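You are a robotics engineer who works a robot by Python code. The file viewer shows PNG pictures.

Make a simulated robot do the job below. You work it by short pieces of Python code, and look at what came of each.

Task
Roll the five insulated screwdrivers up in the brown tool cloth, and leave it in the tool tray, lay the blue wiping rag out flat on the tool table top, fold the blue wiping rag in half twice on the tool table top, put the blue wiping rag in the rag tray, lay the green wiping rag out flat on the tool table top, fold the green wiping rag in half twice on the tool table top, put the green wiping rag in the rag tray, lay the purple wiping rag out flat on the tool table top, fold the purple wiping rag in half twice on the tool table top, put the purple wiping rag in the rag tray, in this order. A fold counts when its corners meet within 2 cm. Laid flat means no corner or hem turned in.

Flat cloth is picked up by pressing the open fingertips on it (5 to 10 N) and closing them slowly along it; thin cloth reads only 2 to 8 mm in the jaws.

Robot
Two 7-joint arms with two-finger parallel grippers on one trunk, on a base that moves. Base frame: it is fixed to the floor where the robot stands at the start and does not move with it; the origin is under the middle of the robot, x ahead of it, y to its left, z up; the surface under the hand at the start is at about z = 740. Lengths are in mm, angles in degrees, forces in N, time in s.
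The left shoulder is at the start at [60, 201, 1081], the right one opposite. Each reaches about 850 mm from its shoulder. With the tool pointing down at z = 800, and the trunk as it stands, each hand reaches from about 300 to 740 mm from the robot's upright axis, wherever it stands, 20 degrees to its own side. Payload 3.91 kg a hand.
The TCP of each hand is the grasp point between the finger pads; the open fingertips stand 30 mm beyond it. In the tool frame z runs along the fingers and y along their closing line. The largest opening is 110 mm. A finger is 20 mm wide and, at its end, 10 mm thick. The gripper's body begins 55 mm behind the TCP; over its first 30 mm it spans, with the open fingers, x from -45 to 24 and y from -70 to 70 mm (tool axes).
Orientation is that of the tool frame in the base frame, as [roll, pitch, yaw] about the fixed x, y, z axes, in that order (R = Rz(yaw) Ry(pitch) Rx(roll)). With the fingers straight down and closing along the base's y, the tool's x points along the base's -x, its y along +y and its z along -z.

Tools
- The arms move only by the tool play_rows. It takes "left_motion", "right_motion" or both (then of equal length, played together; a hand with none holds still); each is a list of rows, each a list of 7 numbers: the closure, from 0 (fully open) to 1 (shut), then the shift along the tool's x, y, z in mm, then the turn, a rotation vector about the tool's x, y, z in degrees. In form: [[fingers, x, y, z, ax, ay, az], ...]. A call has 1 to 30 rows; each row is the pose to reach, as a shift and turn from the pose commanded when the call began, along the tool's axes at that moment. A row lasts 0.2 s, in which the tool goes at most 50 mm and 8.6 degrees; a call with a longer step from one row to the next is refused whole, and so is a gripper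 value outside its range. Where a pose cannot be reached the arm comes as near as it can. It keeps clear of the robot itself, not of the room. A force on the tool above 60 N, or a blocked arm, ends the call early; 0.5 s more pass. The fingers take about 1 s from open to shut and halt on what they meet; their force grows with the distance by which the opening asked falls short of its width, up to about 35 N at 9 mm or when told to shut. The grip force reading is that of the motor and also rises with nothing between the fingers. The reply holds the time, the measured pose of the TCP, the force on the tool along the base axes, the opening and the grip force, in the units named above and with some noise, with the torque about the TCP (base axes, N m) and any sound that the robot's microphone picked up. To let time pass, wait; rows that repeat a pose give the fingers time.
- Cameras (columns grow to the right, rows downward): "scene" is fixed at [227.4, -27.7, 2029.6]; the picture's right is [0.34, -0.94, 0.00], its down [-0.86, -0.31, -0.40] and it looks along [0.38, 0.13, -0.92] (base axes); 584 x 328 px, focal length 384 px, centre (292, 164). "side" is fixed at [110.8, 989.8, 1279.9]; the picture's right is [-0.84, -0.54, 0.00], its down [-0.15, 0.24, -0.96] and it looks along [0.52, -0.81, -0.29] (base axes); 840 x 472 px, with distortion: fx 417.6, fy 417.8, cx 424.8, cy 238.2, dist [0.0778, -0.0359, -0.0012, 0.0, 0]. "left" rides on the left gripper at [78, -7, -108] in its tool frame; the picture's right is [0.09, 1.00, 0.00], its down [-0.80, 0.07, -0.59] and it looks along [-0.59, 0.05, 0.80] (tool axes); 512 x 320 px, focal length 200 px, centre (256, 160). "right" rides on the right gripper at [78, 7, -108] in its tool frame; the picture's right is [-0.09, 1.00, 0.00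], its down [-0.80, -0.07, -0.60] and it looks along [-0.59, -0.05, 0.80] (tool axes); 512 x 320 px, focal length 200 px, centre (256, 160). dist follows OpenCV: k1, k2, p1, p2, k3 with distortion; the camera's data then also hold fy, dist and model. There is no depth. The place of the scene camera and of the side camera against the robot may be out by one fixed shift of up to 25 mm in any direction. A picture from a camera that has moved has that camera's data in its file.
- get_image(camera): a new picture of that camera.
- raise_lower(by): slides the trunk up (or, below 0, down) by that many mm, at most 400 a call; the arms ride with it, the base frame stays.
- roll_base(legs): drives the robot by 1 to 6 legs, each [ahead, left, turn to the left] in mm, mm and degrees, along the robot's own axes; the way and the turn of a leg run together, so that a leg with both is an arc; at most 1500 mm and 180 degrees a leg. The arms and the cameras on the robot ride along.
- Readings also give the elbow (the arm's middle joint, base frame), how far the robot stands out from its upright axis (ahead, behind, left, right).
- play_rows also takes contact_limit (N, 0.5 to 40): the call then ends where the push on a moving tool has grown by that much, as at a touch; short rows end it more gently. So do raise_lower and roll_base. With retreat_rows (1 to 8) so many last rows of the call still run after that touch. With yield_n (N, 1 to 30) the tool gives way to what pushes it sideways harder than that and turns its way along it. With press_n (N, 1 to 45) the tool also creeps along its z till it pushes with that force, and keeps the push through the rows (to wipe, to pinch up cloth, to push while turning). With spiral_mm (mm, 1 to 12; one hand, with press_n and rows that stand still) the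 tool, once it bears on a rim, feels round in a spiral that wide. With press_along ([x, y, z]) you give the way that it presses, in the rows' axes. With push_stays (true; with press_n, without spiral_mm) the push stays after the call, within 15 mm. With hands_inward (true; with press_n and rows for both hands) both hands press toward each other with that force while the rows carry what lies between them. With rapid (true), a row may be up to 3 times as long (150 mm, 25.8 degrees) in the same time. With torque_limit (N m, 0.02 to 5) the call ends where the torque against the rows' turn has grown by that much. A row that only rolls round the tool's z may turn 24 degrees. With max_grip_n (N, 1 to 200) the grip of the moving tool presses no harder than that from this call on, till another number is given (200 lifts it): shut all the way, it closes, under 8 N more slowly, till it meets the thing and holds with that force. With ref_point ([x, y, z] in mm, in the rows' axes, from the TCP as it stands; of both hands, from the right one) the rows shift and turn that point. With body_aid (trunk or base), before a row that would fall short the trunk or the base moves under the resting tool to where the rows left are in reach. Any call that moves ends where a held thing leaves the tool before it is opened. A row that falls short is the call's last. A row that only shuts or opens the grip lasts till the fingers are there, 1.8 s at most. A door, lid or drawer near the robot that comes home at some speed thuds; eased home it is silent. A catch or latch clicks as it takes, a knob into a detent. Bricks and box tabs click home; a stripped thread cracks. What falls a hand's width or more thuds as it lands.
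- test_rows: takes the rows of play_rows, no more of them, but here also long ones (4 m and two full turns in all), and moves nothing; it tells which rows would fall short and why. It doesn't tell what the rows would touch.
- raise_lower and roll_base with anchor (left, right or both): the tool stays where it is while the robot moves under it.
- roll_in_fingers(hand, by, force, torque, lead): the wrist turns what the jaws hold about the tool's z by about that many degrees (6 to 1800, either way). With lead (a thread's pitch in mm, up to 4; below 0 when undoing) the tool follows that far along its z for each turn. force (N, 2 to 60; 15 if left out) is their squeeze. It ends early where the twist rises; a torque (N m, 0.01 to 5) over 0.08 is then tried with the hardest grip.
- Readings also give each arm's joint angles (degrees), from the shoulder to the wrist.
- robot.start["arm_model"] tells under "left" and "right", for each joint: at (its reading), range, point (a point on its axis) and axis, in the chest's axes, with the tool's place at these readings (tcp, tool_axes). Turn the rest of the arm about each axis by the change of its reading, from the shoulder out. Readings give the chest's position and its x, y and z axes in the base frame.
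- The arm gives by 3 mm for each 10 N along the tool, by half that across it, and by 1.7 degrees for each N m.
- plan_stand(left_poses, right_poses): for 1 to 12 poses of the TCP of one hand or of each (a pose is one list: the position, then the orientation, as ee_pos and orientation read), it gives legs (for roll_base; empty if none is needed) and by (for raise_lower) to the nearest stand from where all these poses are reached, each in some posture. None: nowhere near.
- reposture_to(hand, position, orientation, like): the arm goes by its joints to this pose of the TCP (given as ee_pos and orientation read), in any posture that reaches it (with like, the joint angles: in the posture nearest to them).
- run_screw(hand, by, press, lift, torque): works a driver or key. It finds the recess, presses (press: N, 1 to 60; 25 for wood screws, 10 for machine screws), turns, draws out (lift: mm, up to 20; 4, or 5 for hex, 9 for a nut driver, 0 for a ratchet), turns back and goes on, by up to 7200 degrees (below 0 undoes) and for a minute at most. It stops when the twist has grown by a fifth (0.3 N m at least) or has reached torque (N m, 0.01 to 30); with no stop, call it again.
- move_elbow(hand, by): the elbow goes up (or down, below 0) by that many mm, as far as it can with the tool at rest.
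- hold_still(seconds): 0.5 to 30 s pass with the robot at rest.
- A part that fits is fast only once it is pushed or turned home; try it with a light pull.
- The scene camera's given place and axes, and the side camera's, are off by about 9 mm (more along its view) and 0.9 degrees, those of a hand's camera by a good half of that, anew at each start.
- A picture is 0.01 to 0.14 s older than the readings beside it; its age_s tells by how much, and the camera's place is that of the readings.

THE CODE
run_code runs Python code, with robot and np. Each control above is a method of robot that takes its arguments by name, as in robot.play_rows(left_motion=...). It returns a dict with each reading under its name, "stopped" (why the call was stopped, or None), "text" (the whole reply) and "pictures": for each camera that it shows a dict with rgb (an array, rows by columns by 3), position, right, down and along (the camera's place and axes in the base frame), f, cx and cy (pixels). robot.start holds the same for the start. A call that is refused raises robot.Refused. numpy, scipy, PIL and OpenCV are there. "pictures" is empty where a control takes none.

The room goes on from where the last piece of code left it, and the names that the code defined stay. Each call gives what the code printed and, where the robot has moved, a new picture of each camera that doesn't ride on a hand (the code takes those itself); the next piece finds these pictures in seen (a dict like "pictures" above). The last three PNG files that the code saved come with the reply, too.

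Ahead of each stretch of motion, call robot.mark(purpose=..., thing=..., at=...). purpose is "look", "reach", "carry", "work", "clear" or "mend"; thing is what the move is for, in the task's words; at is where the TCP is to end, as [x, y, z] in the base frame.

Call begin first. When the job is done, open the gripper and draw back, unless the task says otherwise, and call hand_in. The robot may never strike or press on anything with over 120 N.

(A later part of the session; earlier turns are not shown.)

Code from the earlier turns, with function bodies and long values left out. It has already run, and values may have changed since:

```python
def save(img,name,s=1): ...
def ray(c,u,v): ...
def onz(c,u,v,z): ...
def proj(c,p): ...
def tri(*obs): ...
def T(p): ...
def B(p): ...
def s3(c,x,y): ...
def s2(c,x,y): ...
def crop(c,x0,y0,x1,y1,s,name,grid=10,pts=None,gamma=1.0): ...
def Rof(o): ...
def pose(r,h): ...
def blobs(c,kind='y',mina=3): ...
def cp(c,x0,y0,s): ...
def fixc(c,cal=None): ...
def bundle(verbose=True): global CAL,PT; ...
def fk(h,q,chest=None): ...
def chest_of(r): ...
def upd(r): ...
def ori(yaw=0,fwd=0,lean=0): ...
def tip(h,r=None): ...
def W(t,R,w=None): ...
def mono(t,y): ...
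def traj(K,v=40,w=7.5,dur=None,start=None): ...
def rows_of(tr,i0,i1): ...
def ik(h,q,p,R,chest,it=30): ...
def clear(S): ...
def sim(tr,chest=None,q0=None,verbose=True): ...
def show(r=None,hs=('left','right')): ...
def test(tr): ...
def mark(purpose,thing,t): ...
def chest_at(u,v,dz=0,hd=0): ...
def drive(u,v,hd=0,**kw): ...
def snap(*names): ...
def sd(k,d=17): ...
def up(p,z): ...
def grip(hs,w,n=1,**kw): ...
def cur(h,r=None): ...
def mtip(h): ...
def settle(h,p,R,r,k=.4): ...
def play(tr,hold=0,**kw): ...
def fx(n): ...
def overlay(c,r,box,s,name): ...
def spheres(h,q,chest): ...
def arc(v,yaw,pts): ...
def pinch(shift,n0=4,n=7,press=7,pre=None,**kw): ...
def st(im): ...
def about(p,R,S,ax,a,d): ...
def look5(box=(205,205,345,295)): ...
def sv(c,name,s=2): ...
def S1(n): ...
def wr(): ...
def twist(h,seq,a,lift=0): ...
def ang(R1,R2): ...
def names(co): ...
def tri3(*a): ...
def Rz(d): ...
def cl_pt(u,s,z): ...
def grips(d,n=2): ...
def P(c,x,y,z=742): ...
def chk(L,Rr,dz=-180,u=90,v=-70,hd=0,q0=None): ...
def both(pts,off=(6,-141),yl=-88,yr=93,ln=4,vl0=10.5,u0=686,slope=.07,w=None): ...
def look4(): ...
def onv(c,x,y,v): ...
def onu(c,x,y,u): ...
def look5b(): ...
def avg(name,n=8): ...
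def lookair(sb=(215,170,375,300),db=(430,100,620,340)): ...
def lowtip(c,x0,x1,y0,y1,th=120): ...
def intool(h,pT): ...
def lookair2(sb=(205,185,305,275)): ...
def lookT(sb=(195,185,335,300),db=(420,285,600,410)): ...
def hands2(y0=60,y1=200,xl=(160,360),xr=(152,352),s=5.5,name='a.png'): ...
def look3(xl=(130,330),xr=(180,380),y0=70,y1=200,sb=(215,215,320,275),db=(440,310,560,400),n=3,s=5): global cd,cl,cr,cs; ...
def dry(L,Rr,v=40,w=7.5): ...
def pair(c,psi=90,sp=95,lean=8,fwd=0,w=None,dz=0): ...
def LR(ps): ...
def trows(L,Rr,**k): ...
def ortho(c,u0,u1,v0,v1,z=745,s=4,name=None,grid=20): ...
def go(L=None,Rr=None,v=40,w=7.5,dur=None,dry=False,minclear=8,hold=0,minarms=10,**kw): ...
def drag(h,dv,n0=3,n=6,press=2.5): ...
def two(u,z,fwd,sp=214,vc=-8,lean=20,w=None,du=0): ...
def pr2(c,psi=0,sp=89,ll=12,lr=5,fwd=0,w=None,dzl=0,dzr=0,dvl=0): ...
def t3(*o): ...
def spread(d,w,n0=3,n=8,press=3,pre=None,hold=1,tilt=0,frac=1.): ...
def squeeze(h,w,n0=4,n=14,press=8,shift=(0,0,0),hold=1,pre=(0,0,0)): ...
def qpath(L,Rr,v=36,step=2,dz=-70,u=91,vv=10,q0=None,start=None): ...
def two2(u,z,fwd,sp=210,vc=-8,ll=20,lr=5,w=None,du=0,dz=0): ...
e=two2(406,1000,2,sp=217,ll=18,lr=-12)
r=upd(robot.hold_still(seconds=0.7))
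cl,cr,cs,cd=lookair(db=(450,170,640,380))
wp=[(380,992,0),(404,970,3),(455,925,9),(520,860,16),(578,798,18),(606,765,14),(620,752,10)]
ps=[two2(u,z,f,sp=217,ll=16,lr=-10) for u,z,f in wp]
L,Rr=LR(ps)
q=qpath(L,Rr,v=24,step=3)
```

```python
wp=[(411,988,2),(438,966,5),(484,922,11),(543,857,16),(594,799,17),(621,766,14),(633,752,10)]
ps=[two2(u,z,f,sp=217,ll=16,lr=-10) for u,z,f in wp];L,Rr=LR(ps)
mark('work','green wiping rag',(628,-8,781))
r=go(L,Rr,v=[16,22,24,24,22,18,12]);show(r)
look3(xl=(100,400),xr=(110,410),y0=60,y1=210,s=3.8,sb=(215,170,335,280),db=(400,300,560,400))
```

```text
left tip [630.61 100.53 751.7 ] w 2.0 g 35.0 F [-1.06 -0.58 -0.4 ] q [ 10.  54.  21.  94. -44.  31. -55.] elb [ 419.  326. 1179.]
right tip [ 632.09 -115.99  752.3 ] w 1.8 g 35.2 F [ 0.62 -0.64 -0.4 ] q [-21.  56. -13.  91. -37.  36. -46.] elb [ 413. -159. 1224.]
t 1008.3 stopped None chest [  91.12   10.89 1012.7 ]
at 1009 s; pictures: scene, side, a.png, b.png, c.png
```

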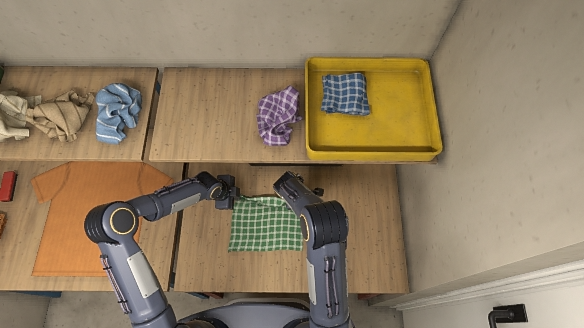

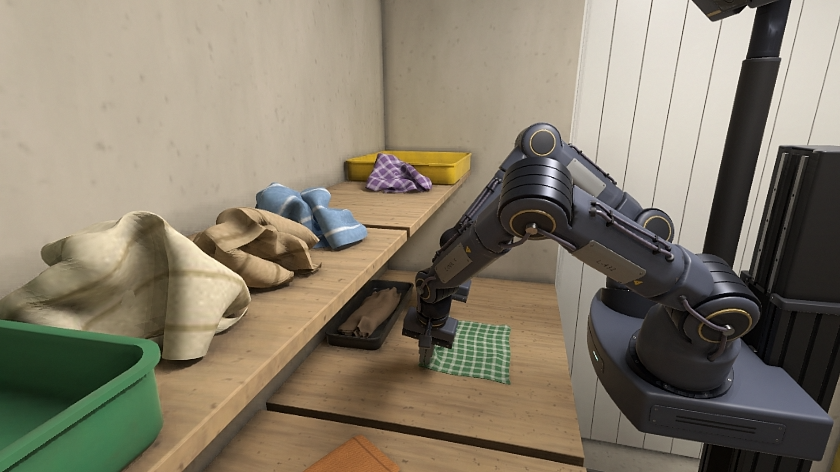

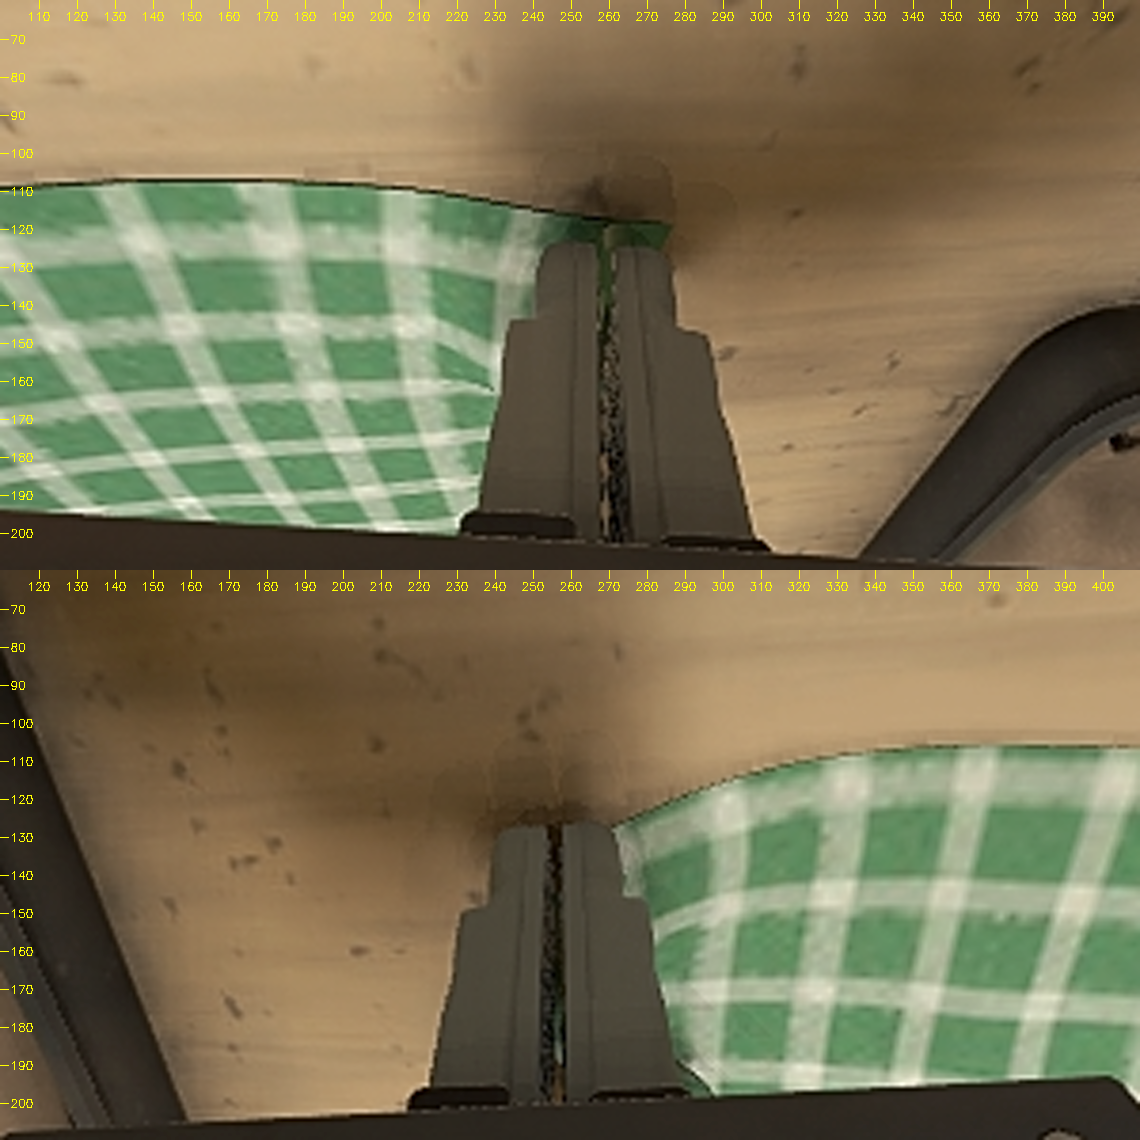

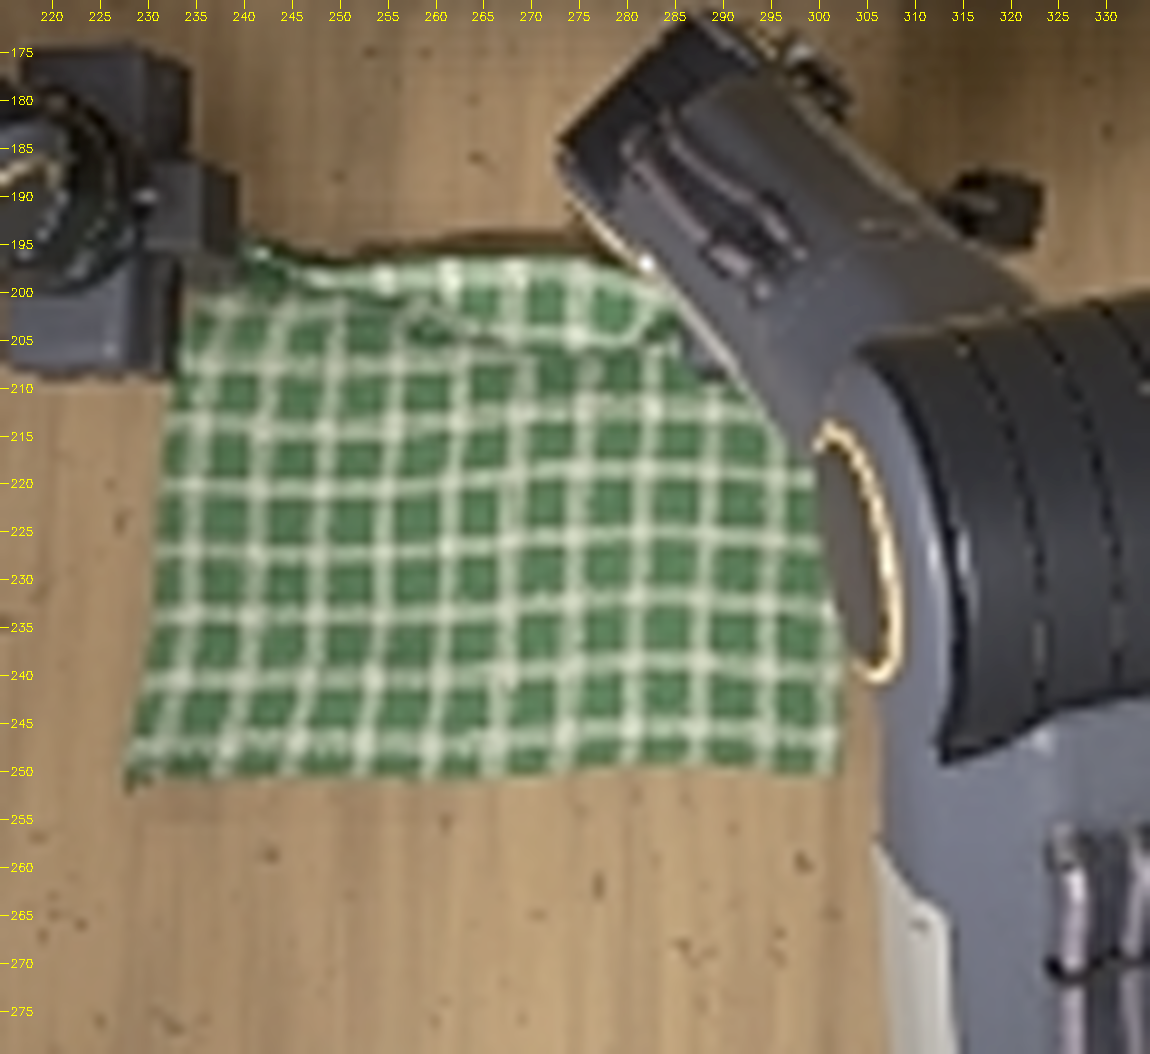

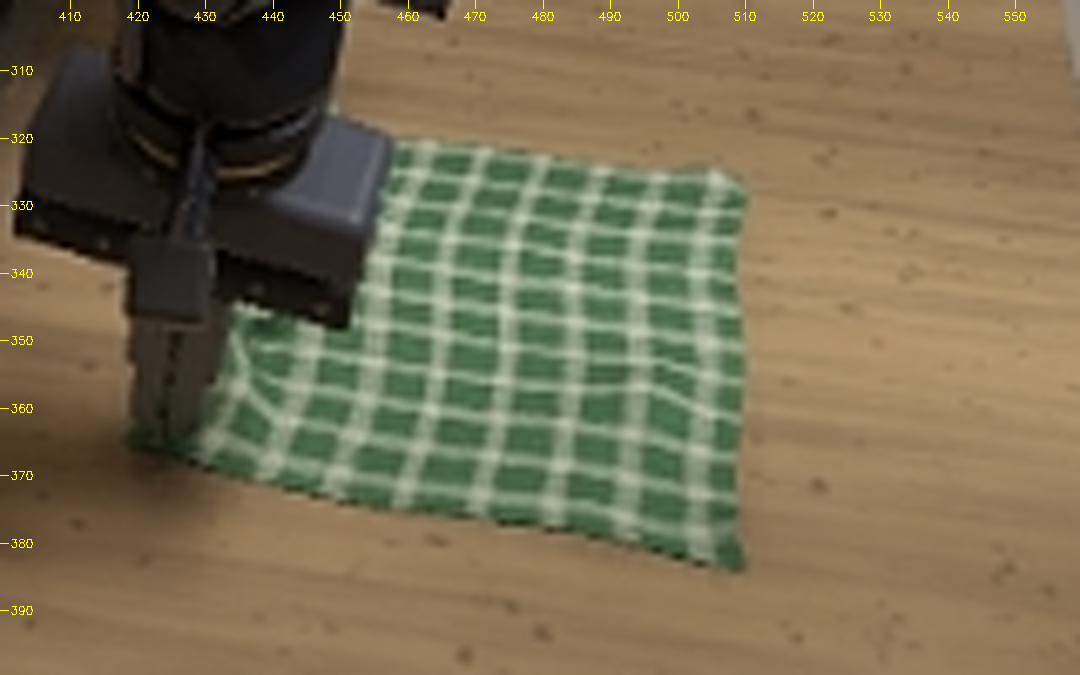

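```python
print(P(cs,228,251.5),P(cs,301.5,250),P(cd,510,384),P(cd,510,328))
ps=[two2(648,754,14,sp=217,ll=16,lr=-10),two2(659,752,16,sp=217,ll=16,lr=-10)];L,Rr=LR(ps)
dry(L,Rr,v=10)
r=go(L,Rr,v=10);show(r)
look3(xl=(100,400),xr=(110,410),y0=60,y1=210,s=3.8,sb=(215,165,335,265),db=(390,300,550,400))
print(P(cs,228,251.5),P(cs,301.5,250))
```

```text
[438.  122.5 742. ] [ 445.5 -124.   742. ] [436.3 125.4 742. ] [ 445.3 -120.2  742. ]
 sim left rows 4 clear (46, 'fore-shelf', 3) ikerr 0.1 q [  9.  55.  19.  92. -47.  26. -54.] elbow [ 423.  320. 1178.]
 sim right rows 4 clear (39, 'fore-shelf', 0) ikerr 0.2 q [-23.  58. -16.  90. -40.  31. -42.] elbow [ 415. -146. 1219.]
 arms (144, 'body/flange', 0)
left tip [659.53 101.08 751.99] w 2.0 g 35.2 F [-0.16 -0.15  0.9 ] q [  9.  55.  18.  92. -47.  25. -54.] elb [ 424.  318. 1177.]
right tip [ 657.82 -117.53  752.82] w 1.8 g 35.1 F [ 0.82 -0.08  0.6 ] q [-23.  58. -16.  90. -40.  30. -42.] elb [ 416. -149. 1220.]
t 1010.1 stopped None chest [  91.12   10.89 1012.7 ]
[438.  122.5 742. ] [ 445.5 -124.   742. ]
at 1010 s; pictures: scene, side, a.png, b.png, c.png
```

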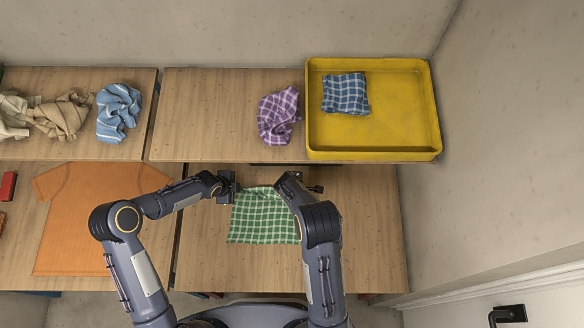

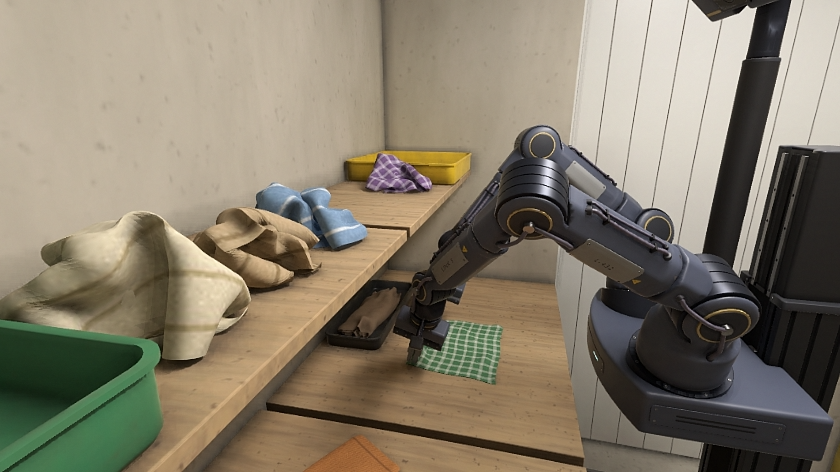

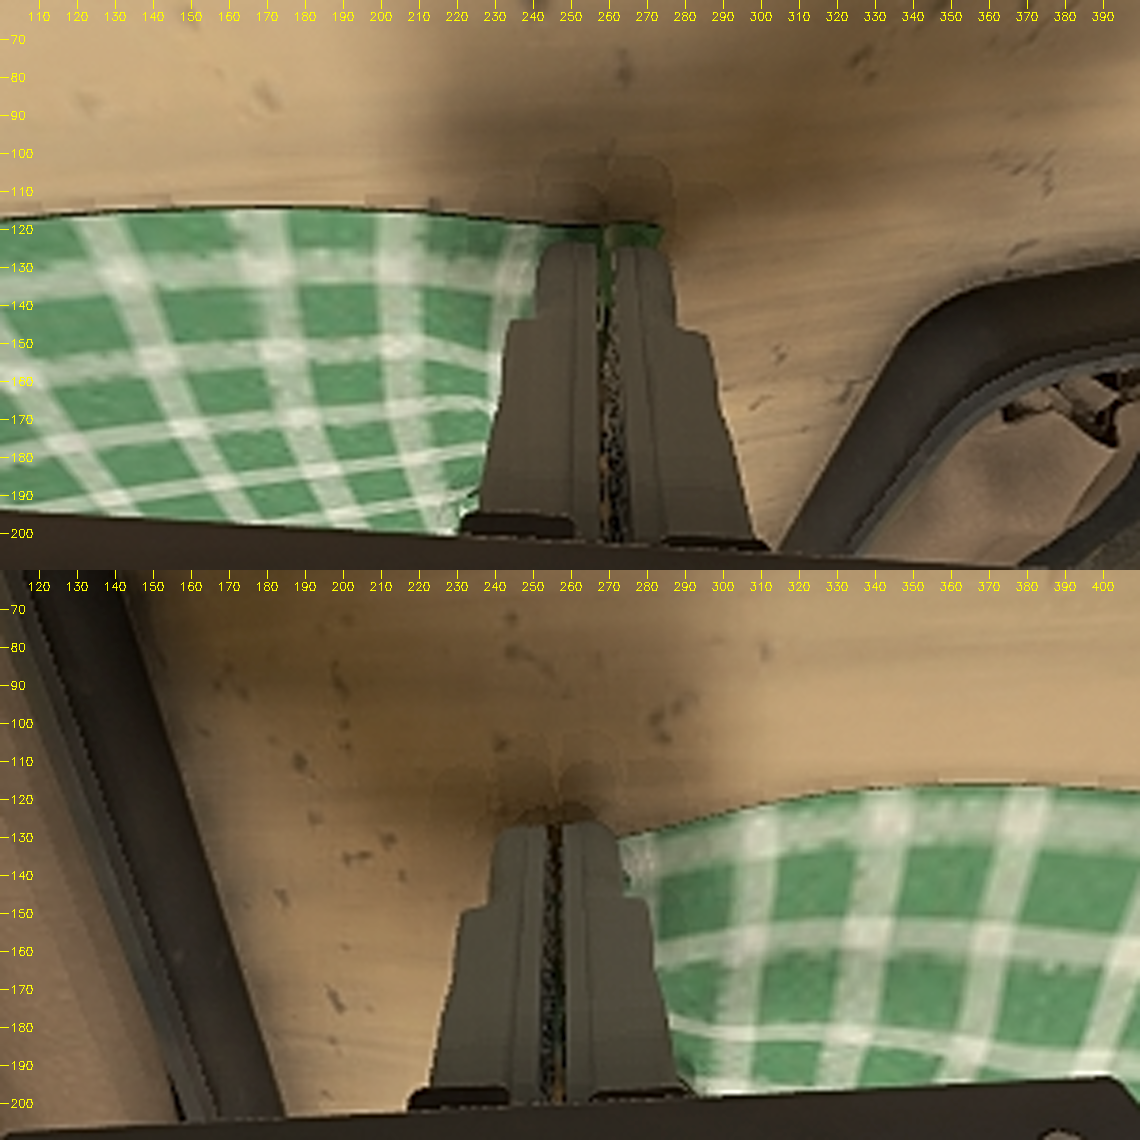

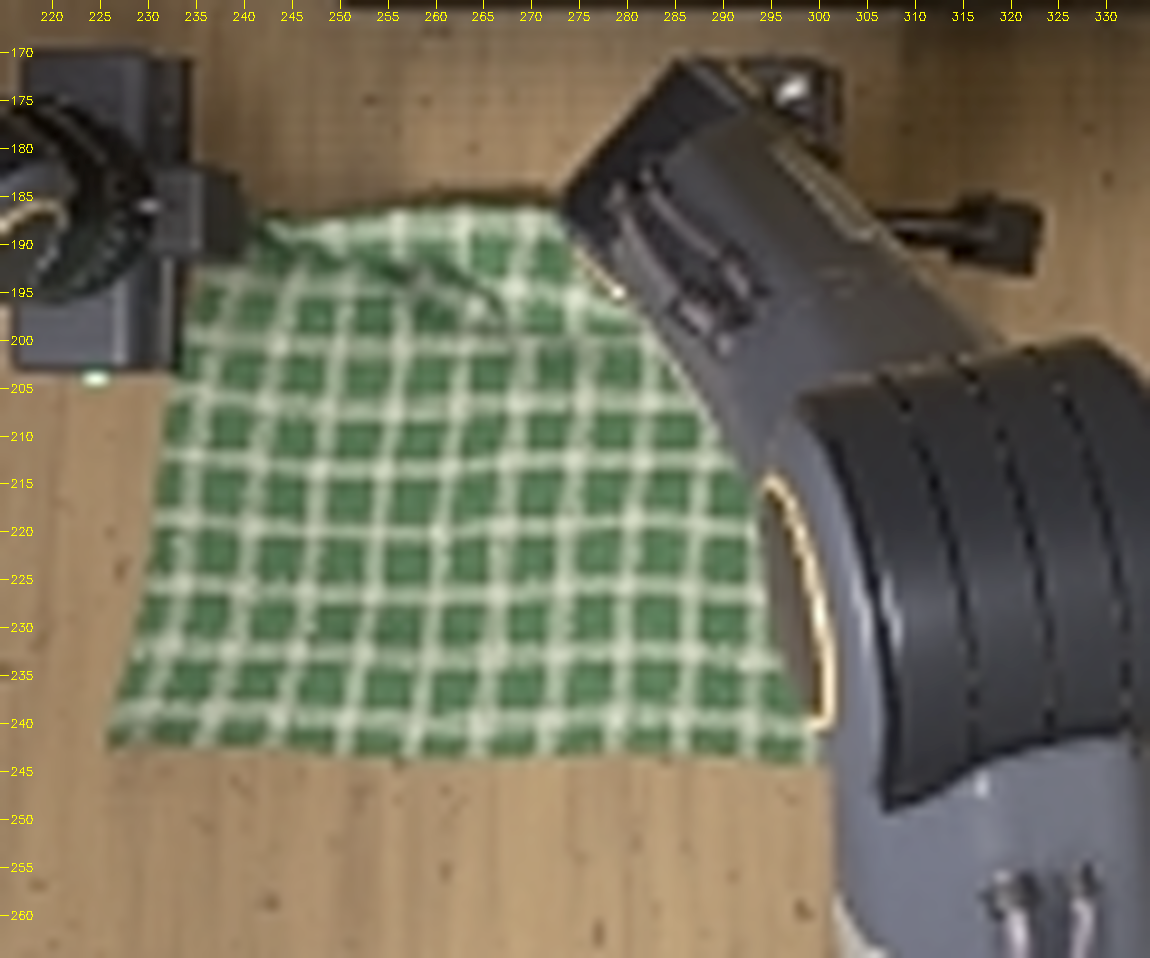

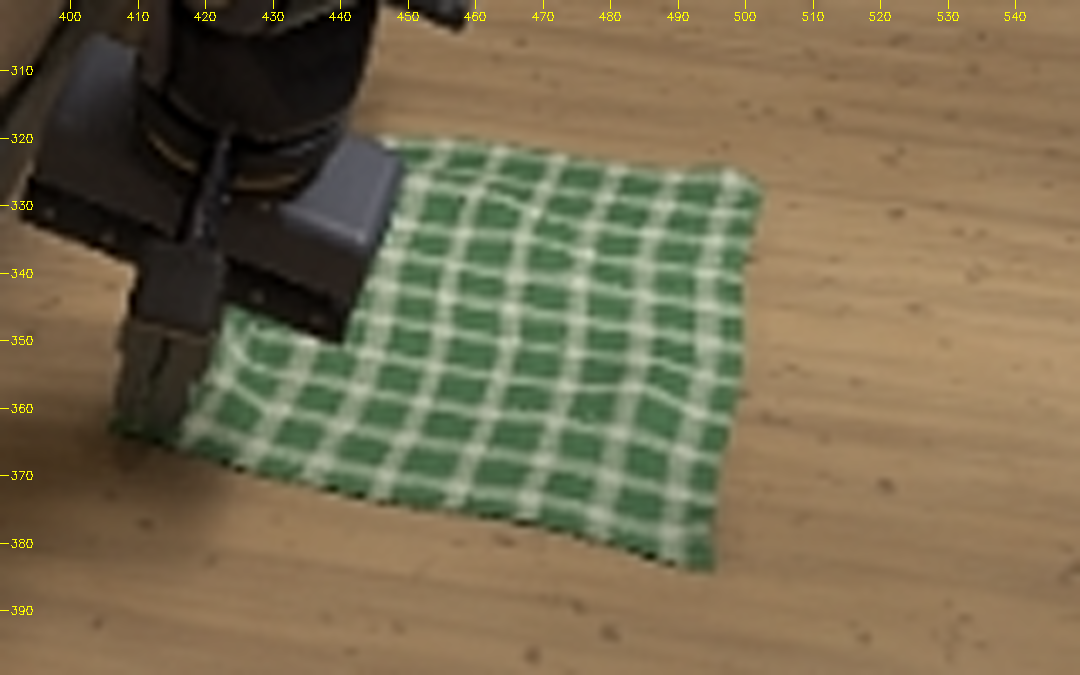

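```python
print(P(cs,226,242.5),P(cs,299,244))
for dz in(-70,-120):
  for u,z,f in((683,743,0),(700,750,18),(640,790,0),(600,825,0)):
    for ln in(20,):
        a=two(u,z,f,sp=215,lean=ln);print(dz,u,z,ln);chk([a[0]],[a[1]],dz=dz,u=91,v=10)
```

```text
[468.1 131.6 742. ] [ 465.5 -115.5  742. ]
-70 683 743 20
 l [683. 100. 743.] e0 (28, 'fore-shelf') [ 15  67  30  69 -35  53 -69] r [ 683. -116.  743.] e0 (18, 'fore-shelf') [ 11  63  17  69 -19  51 -81]
-70 700 750 20
 l [700. 100. 750.] e0 (40, 'fore-shelf') [ 14  60  25  84 -45  28 -63] r [ 700. -116.  750.] e0 (38, 'fore-shelf') [ 14  57  18  84 -30  26 -77]
-70 640 790 20
 l [640. 100. 790.] e0 (10, 'fore-shelf') [ 16  57  31  82 -34  51 -64] r [ 640. -116.  790.] e0 (5, 'fore-shelf') [ 11  52  16  82 -17  48 -79]
-70 600 825 20
 l [600. 100. 825.] e0 (6, 'fore-shelf') [ 17  48  32  92 -32  49 -62] r [ 600. -116.  825.] e0 (5, 'fore-shelf') [ 10  43  16  92 -15  47 -78]
-120 683 743 20
 l [683. 100. 743.] e0 (39, 'fore-shelf') [ 13  62  32  70 -33  57 -68] r [ 683. -116.  743.] e0 (30, 'fore-shelf') [  9  57  16  70 -17  55 -80]
-120 700 750 20
 l [700. 100. 750.] e0 (51, 'fore-shelf') [ 14  55  28  84 -42  33 -63] r [ 700. -116.  750.] e0 (47, 'fore-shelf') [ 12  51  18  84 -25  31 -79]
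-120 640 790 20
 l [640. 100. 790.] e0 (18, 'fore-shelf') [ 15  52  33  81 -31  56 -64] r [ 640. -116.  790.] e0 (12, 'fore-shelf') [  8  47  16  82 -14  54 -79]
-120 600 825 20
 l [600. 100. 825.] e0 (7, 'wrist-shelf') [ 16  43  35  90 -29  55 -62] r [ 600. -116.  825.] e0 (7, 'wrist-shelf') [  8  38  16  91 -12  53 -78]
at 1010 s; pictures: none, as the robot has not moved
```

```python
wp=[(640,785,18),(590,838,18),(525,905,13),(462,968,7),(415,996,3),(374,996,0)]
ps=[two2(u,z,f,sp=219,ll=16,lr=-10) for u,z,f in wp];L,Rr=LR(ps)
dry(L,Rr,v=26)
mark('mend','green wiping rag',(374,-8,1026))
r=go(L,Rr,v=[22,28,28,26,20,12]);show(r)
r=upd(robot.hold_still(seconds=1))
cl,cr,cs,cd=lookair(db=(470,170,660,390),sb=(205,190,365,310))
```

```text
sim left rows 16 clear (46, 'fore-shelf', 0) ikerr 0.2 q [ 16.  -4.  42. 123.  -1.  62. -64.] elbow [ 126.  322. 1331.]
 sim right rows 16 clear (41, 'fore-shelf', 0) ikerr 0.3 q [-47.   5.  -9. 119. -23.  77. -42.] elbow [ 170. -287. 1335.]
 arms (145, 'body/flange', 0)
left tip [375.58 104.23 997.93] w 2.0 g 34.5 F [ 0.35  0.09 -0.1 ] q [ 14.  -4.  39. 122.  -2.  62. -65.] elb [ 129.  323. 1329.]
right tip [ 375.73 -115.59  995.25] w 1.8 g 35.5 F [ 0.03  0.09 -0.4 ] q [-45.   5.  -7. 119. -23.  77. -42.] elb [ 172. -287. 1335.]
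t 1014.3 stopped None chest [  91.18   10.77 1013.2 ]
at 1017 s; pictures: scene, side, a.png, b.png, c.png
```

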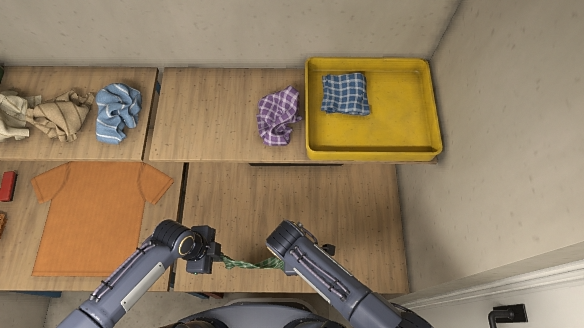

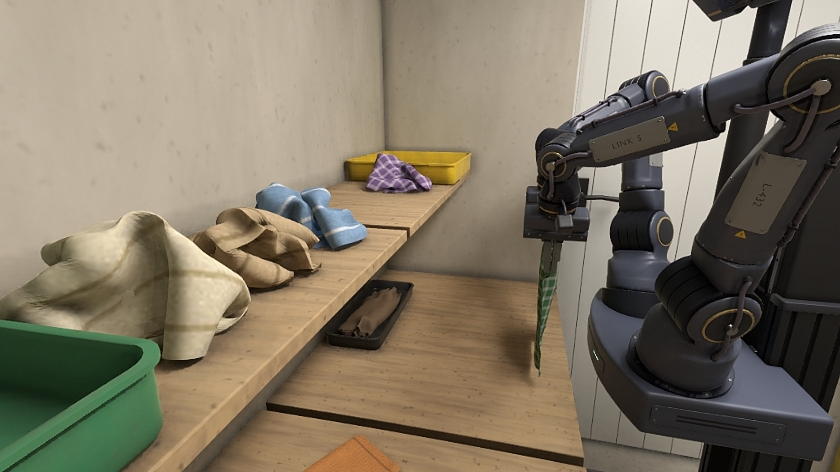

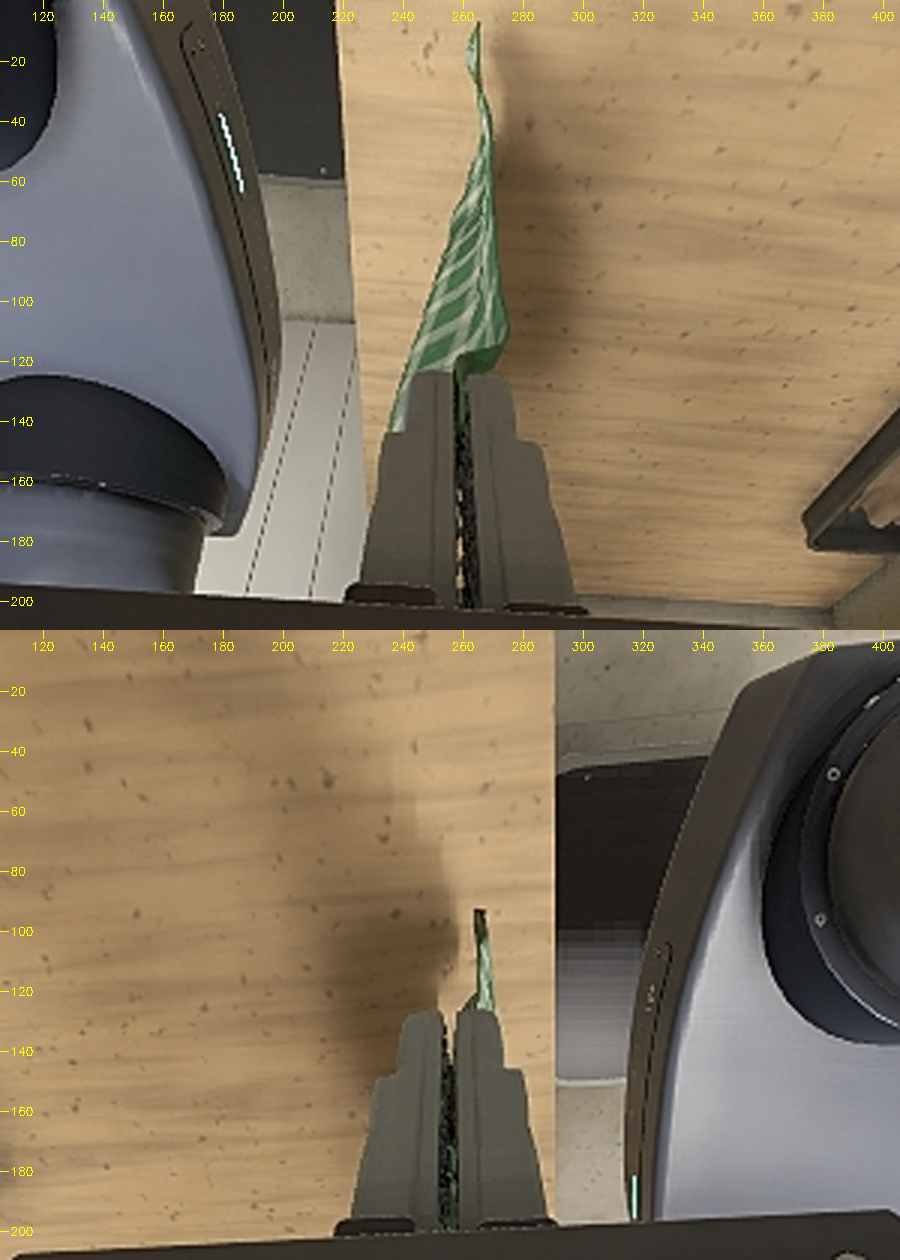

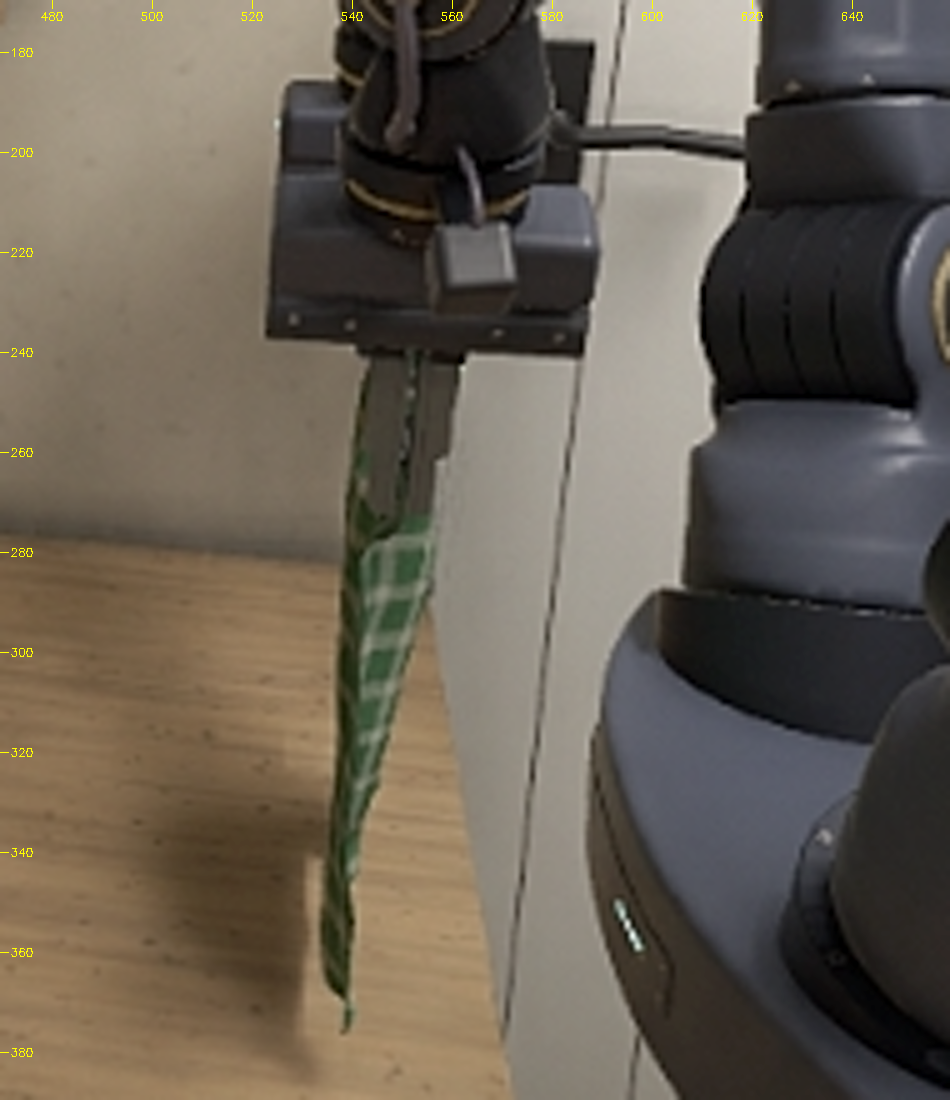

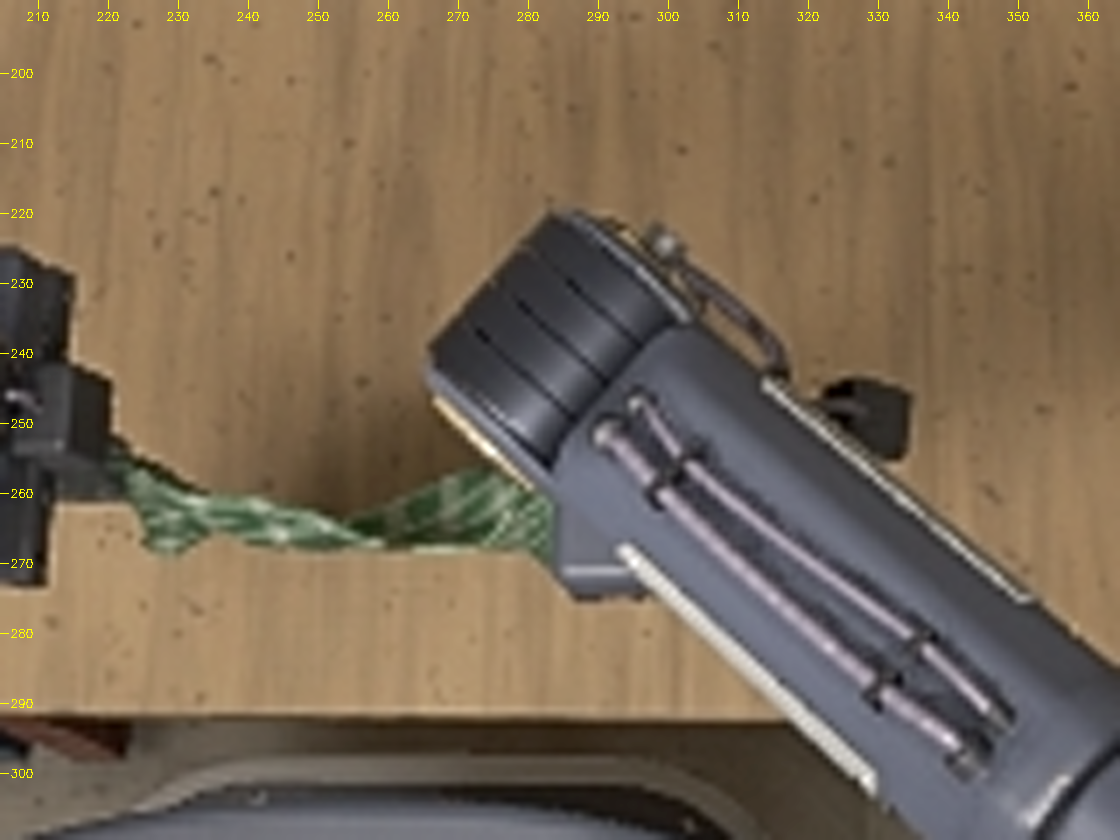

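```python
wp=[(378,987,0),(404,966,2),(462,916,7),(526,854,12),(580,800,12),(611,766,7),(623,752,3)]
ps=[two2(u,z,f,sp=225,ll=17,lr=-8) for u,z,f in wp];L,Rr=LR(ps)
dry(L,Rr,v=24)
```

```text
sim left rows 16 clear (38, 'fore-shelf', 16) ikerr 0.2 q [ 12.  56.  23.  89. -36.  40. -62.] elbow [ 424.  333. 1168.]
 sim right rows 16 clear (27, 'fore-shelf', 16) ikerr 0.3 q [-16.  56.  -9.  87. -31.  44. -55.] elbow [ 422. -179. 1215.]
 arms (146, 'body/flange', 0)
at 1017 s; pictures: none, as the robot has not moved
```

```python
ps=[two2(u,z,f,sp=224,ll=17,lr=-8) for u,z,f in wp];L,Rr=LR(ps)
mark('work','green wiping rag',(621,-8,782))
r=go(L,Rr,v=[14,22,24,24,22,18,12]);show(r)
look3(xl=(100,400),xr=(110,410),y0=60,y1=210,s=3.8,sb=(215,175,335,275),db=(400,300,560,400))
```

```text
left tip [622.44 102.5  751.59] w 2.0 g 34.7 F [-0.04 -0.41 -0.2 ] q [ 13.  56.  24.  90. -37.  40. -61.] elb [ 425.  334. 1167.]
right tip [ 622.84 -120.81  751.22] w 1.8 g 35.2 F [ 0.4   1.13 -0.7 ] q [-17.  56. -10.  88. -30.  43. -56.] elb [ 419. -181. 1218.]
t 1020.7 stopped None chest [  90.46   11.13 1012.  ]
at 1021 s; pictures: scene, side, a.png, b.png, c.png
```

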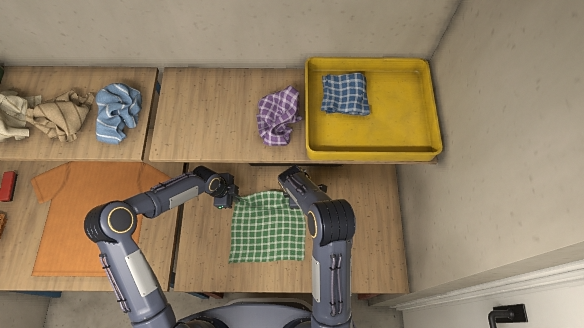

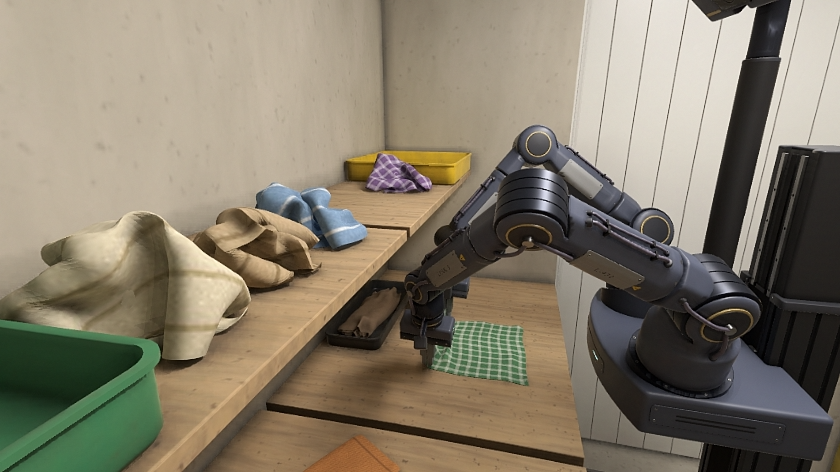

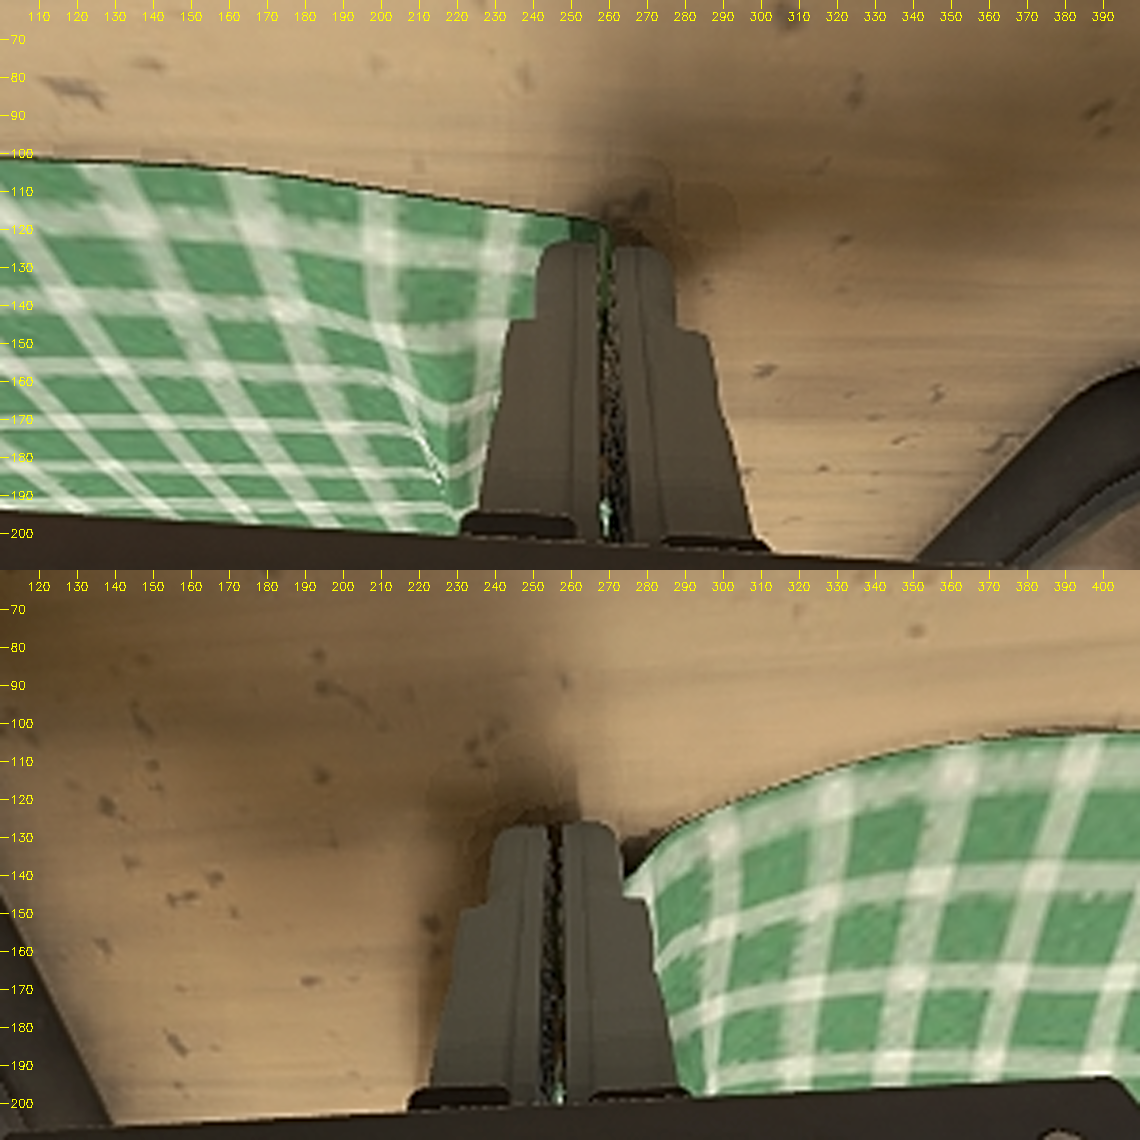

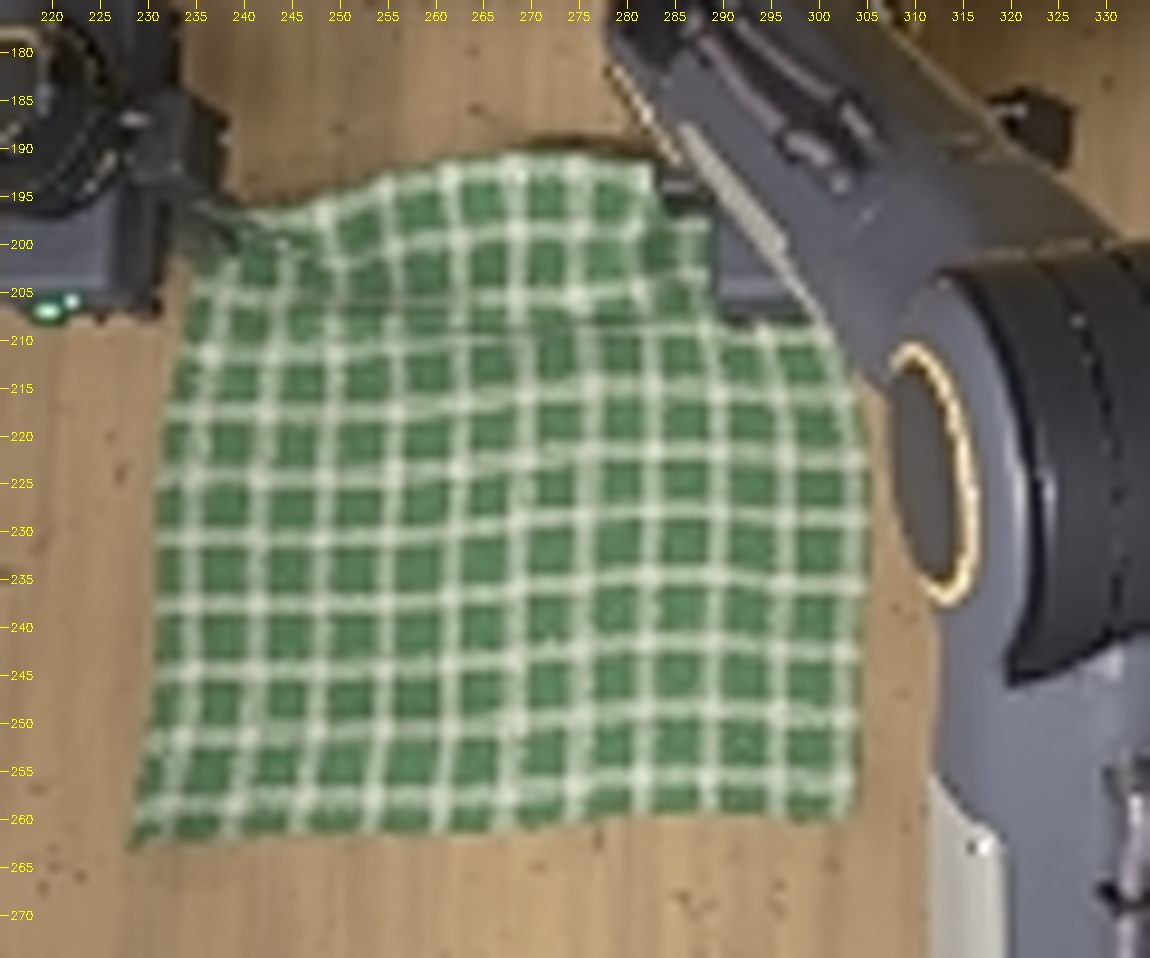

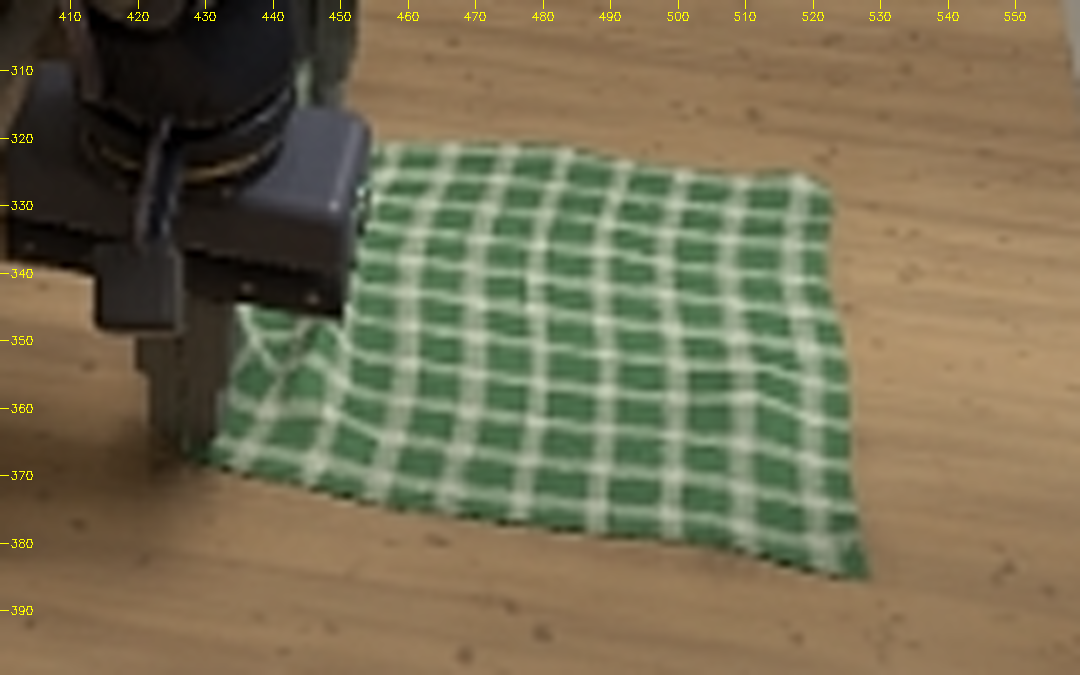

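```python
mark('clear','green wiping rag',(655,-8,800))
r=grips({'left':22,'right':22},n=2)
ps=[two2(648,750,6,sp=230,ll=17,lr=-2,w=22),two2(668,751,10,sp=236,ll=17,lr=4,w=22),two2(664,775,14,sp=236,ll=18,lr=12,w=40),two2(632,782,10,sp=226,ll=18,lr=16,w=52)];L,Rr=LR(ps)
dry(L,Rr,v=12)
r=go(L,Rr,v=[10,10,16,18],w=5);show(r)
look3(xl=(100,400),xr=(110,410),y0=60,y1=210,s=3.8,sb=(215,175,335,275),db=(400,300,560,400))
```

```text
sim left rows 10 clear (31, 'fore-shelf', 7) ikerr 0.3 q [ 13.  51.  25.  93. -39.  34. -60.] elbow [ 405.  341. 1190.]
 sim right rows 10 clear (18, 'fore-shelf', 4) ikerr 0.2 q [  6.  47.   9.  94. -20.  31. -77.] elbow [ 395. -295. 1220.]
 arms (158, 'body/body', 0)
left tip [632.73 104.85 783.41] w 51.9 g 0.0 F [ 0.18 -0.7  -0.1 ] q [ 12.  51.  24.  94. -39.  34. -60.] elb [ 405.  339. 1192.]
right tip [ 633.64 -120.02  783.13] w 51.7 g 0.1 F [-0.42 -0.28  0.6 ] q [  6.  46.   9.  94. -21.  32. -76.] elb [ 395. -296. 1224.]
t 1023.9 stopped None chest [  90.39   10.94 1012.  ]
at 1024 s; pictures: scene, side, a.png, b.png, c.png
```

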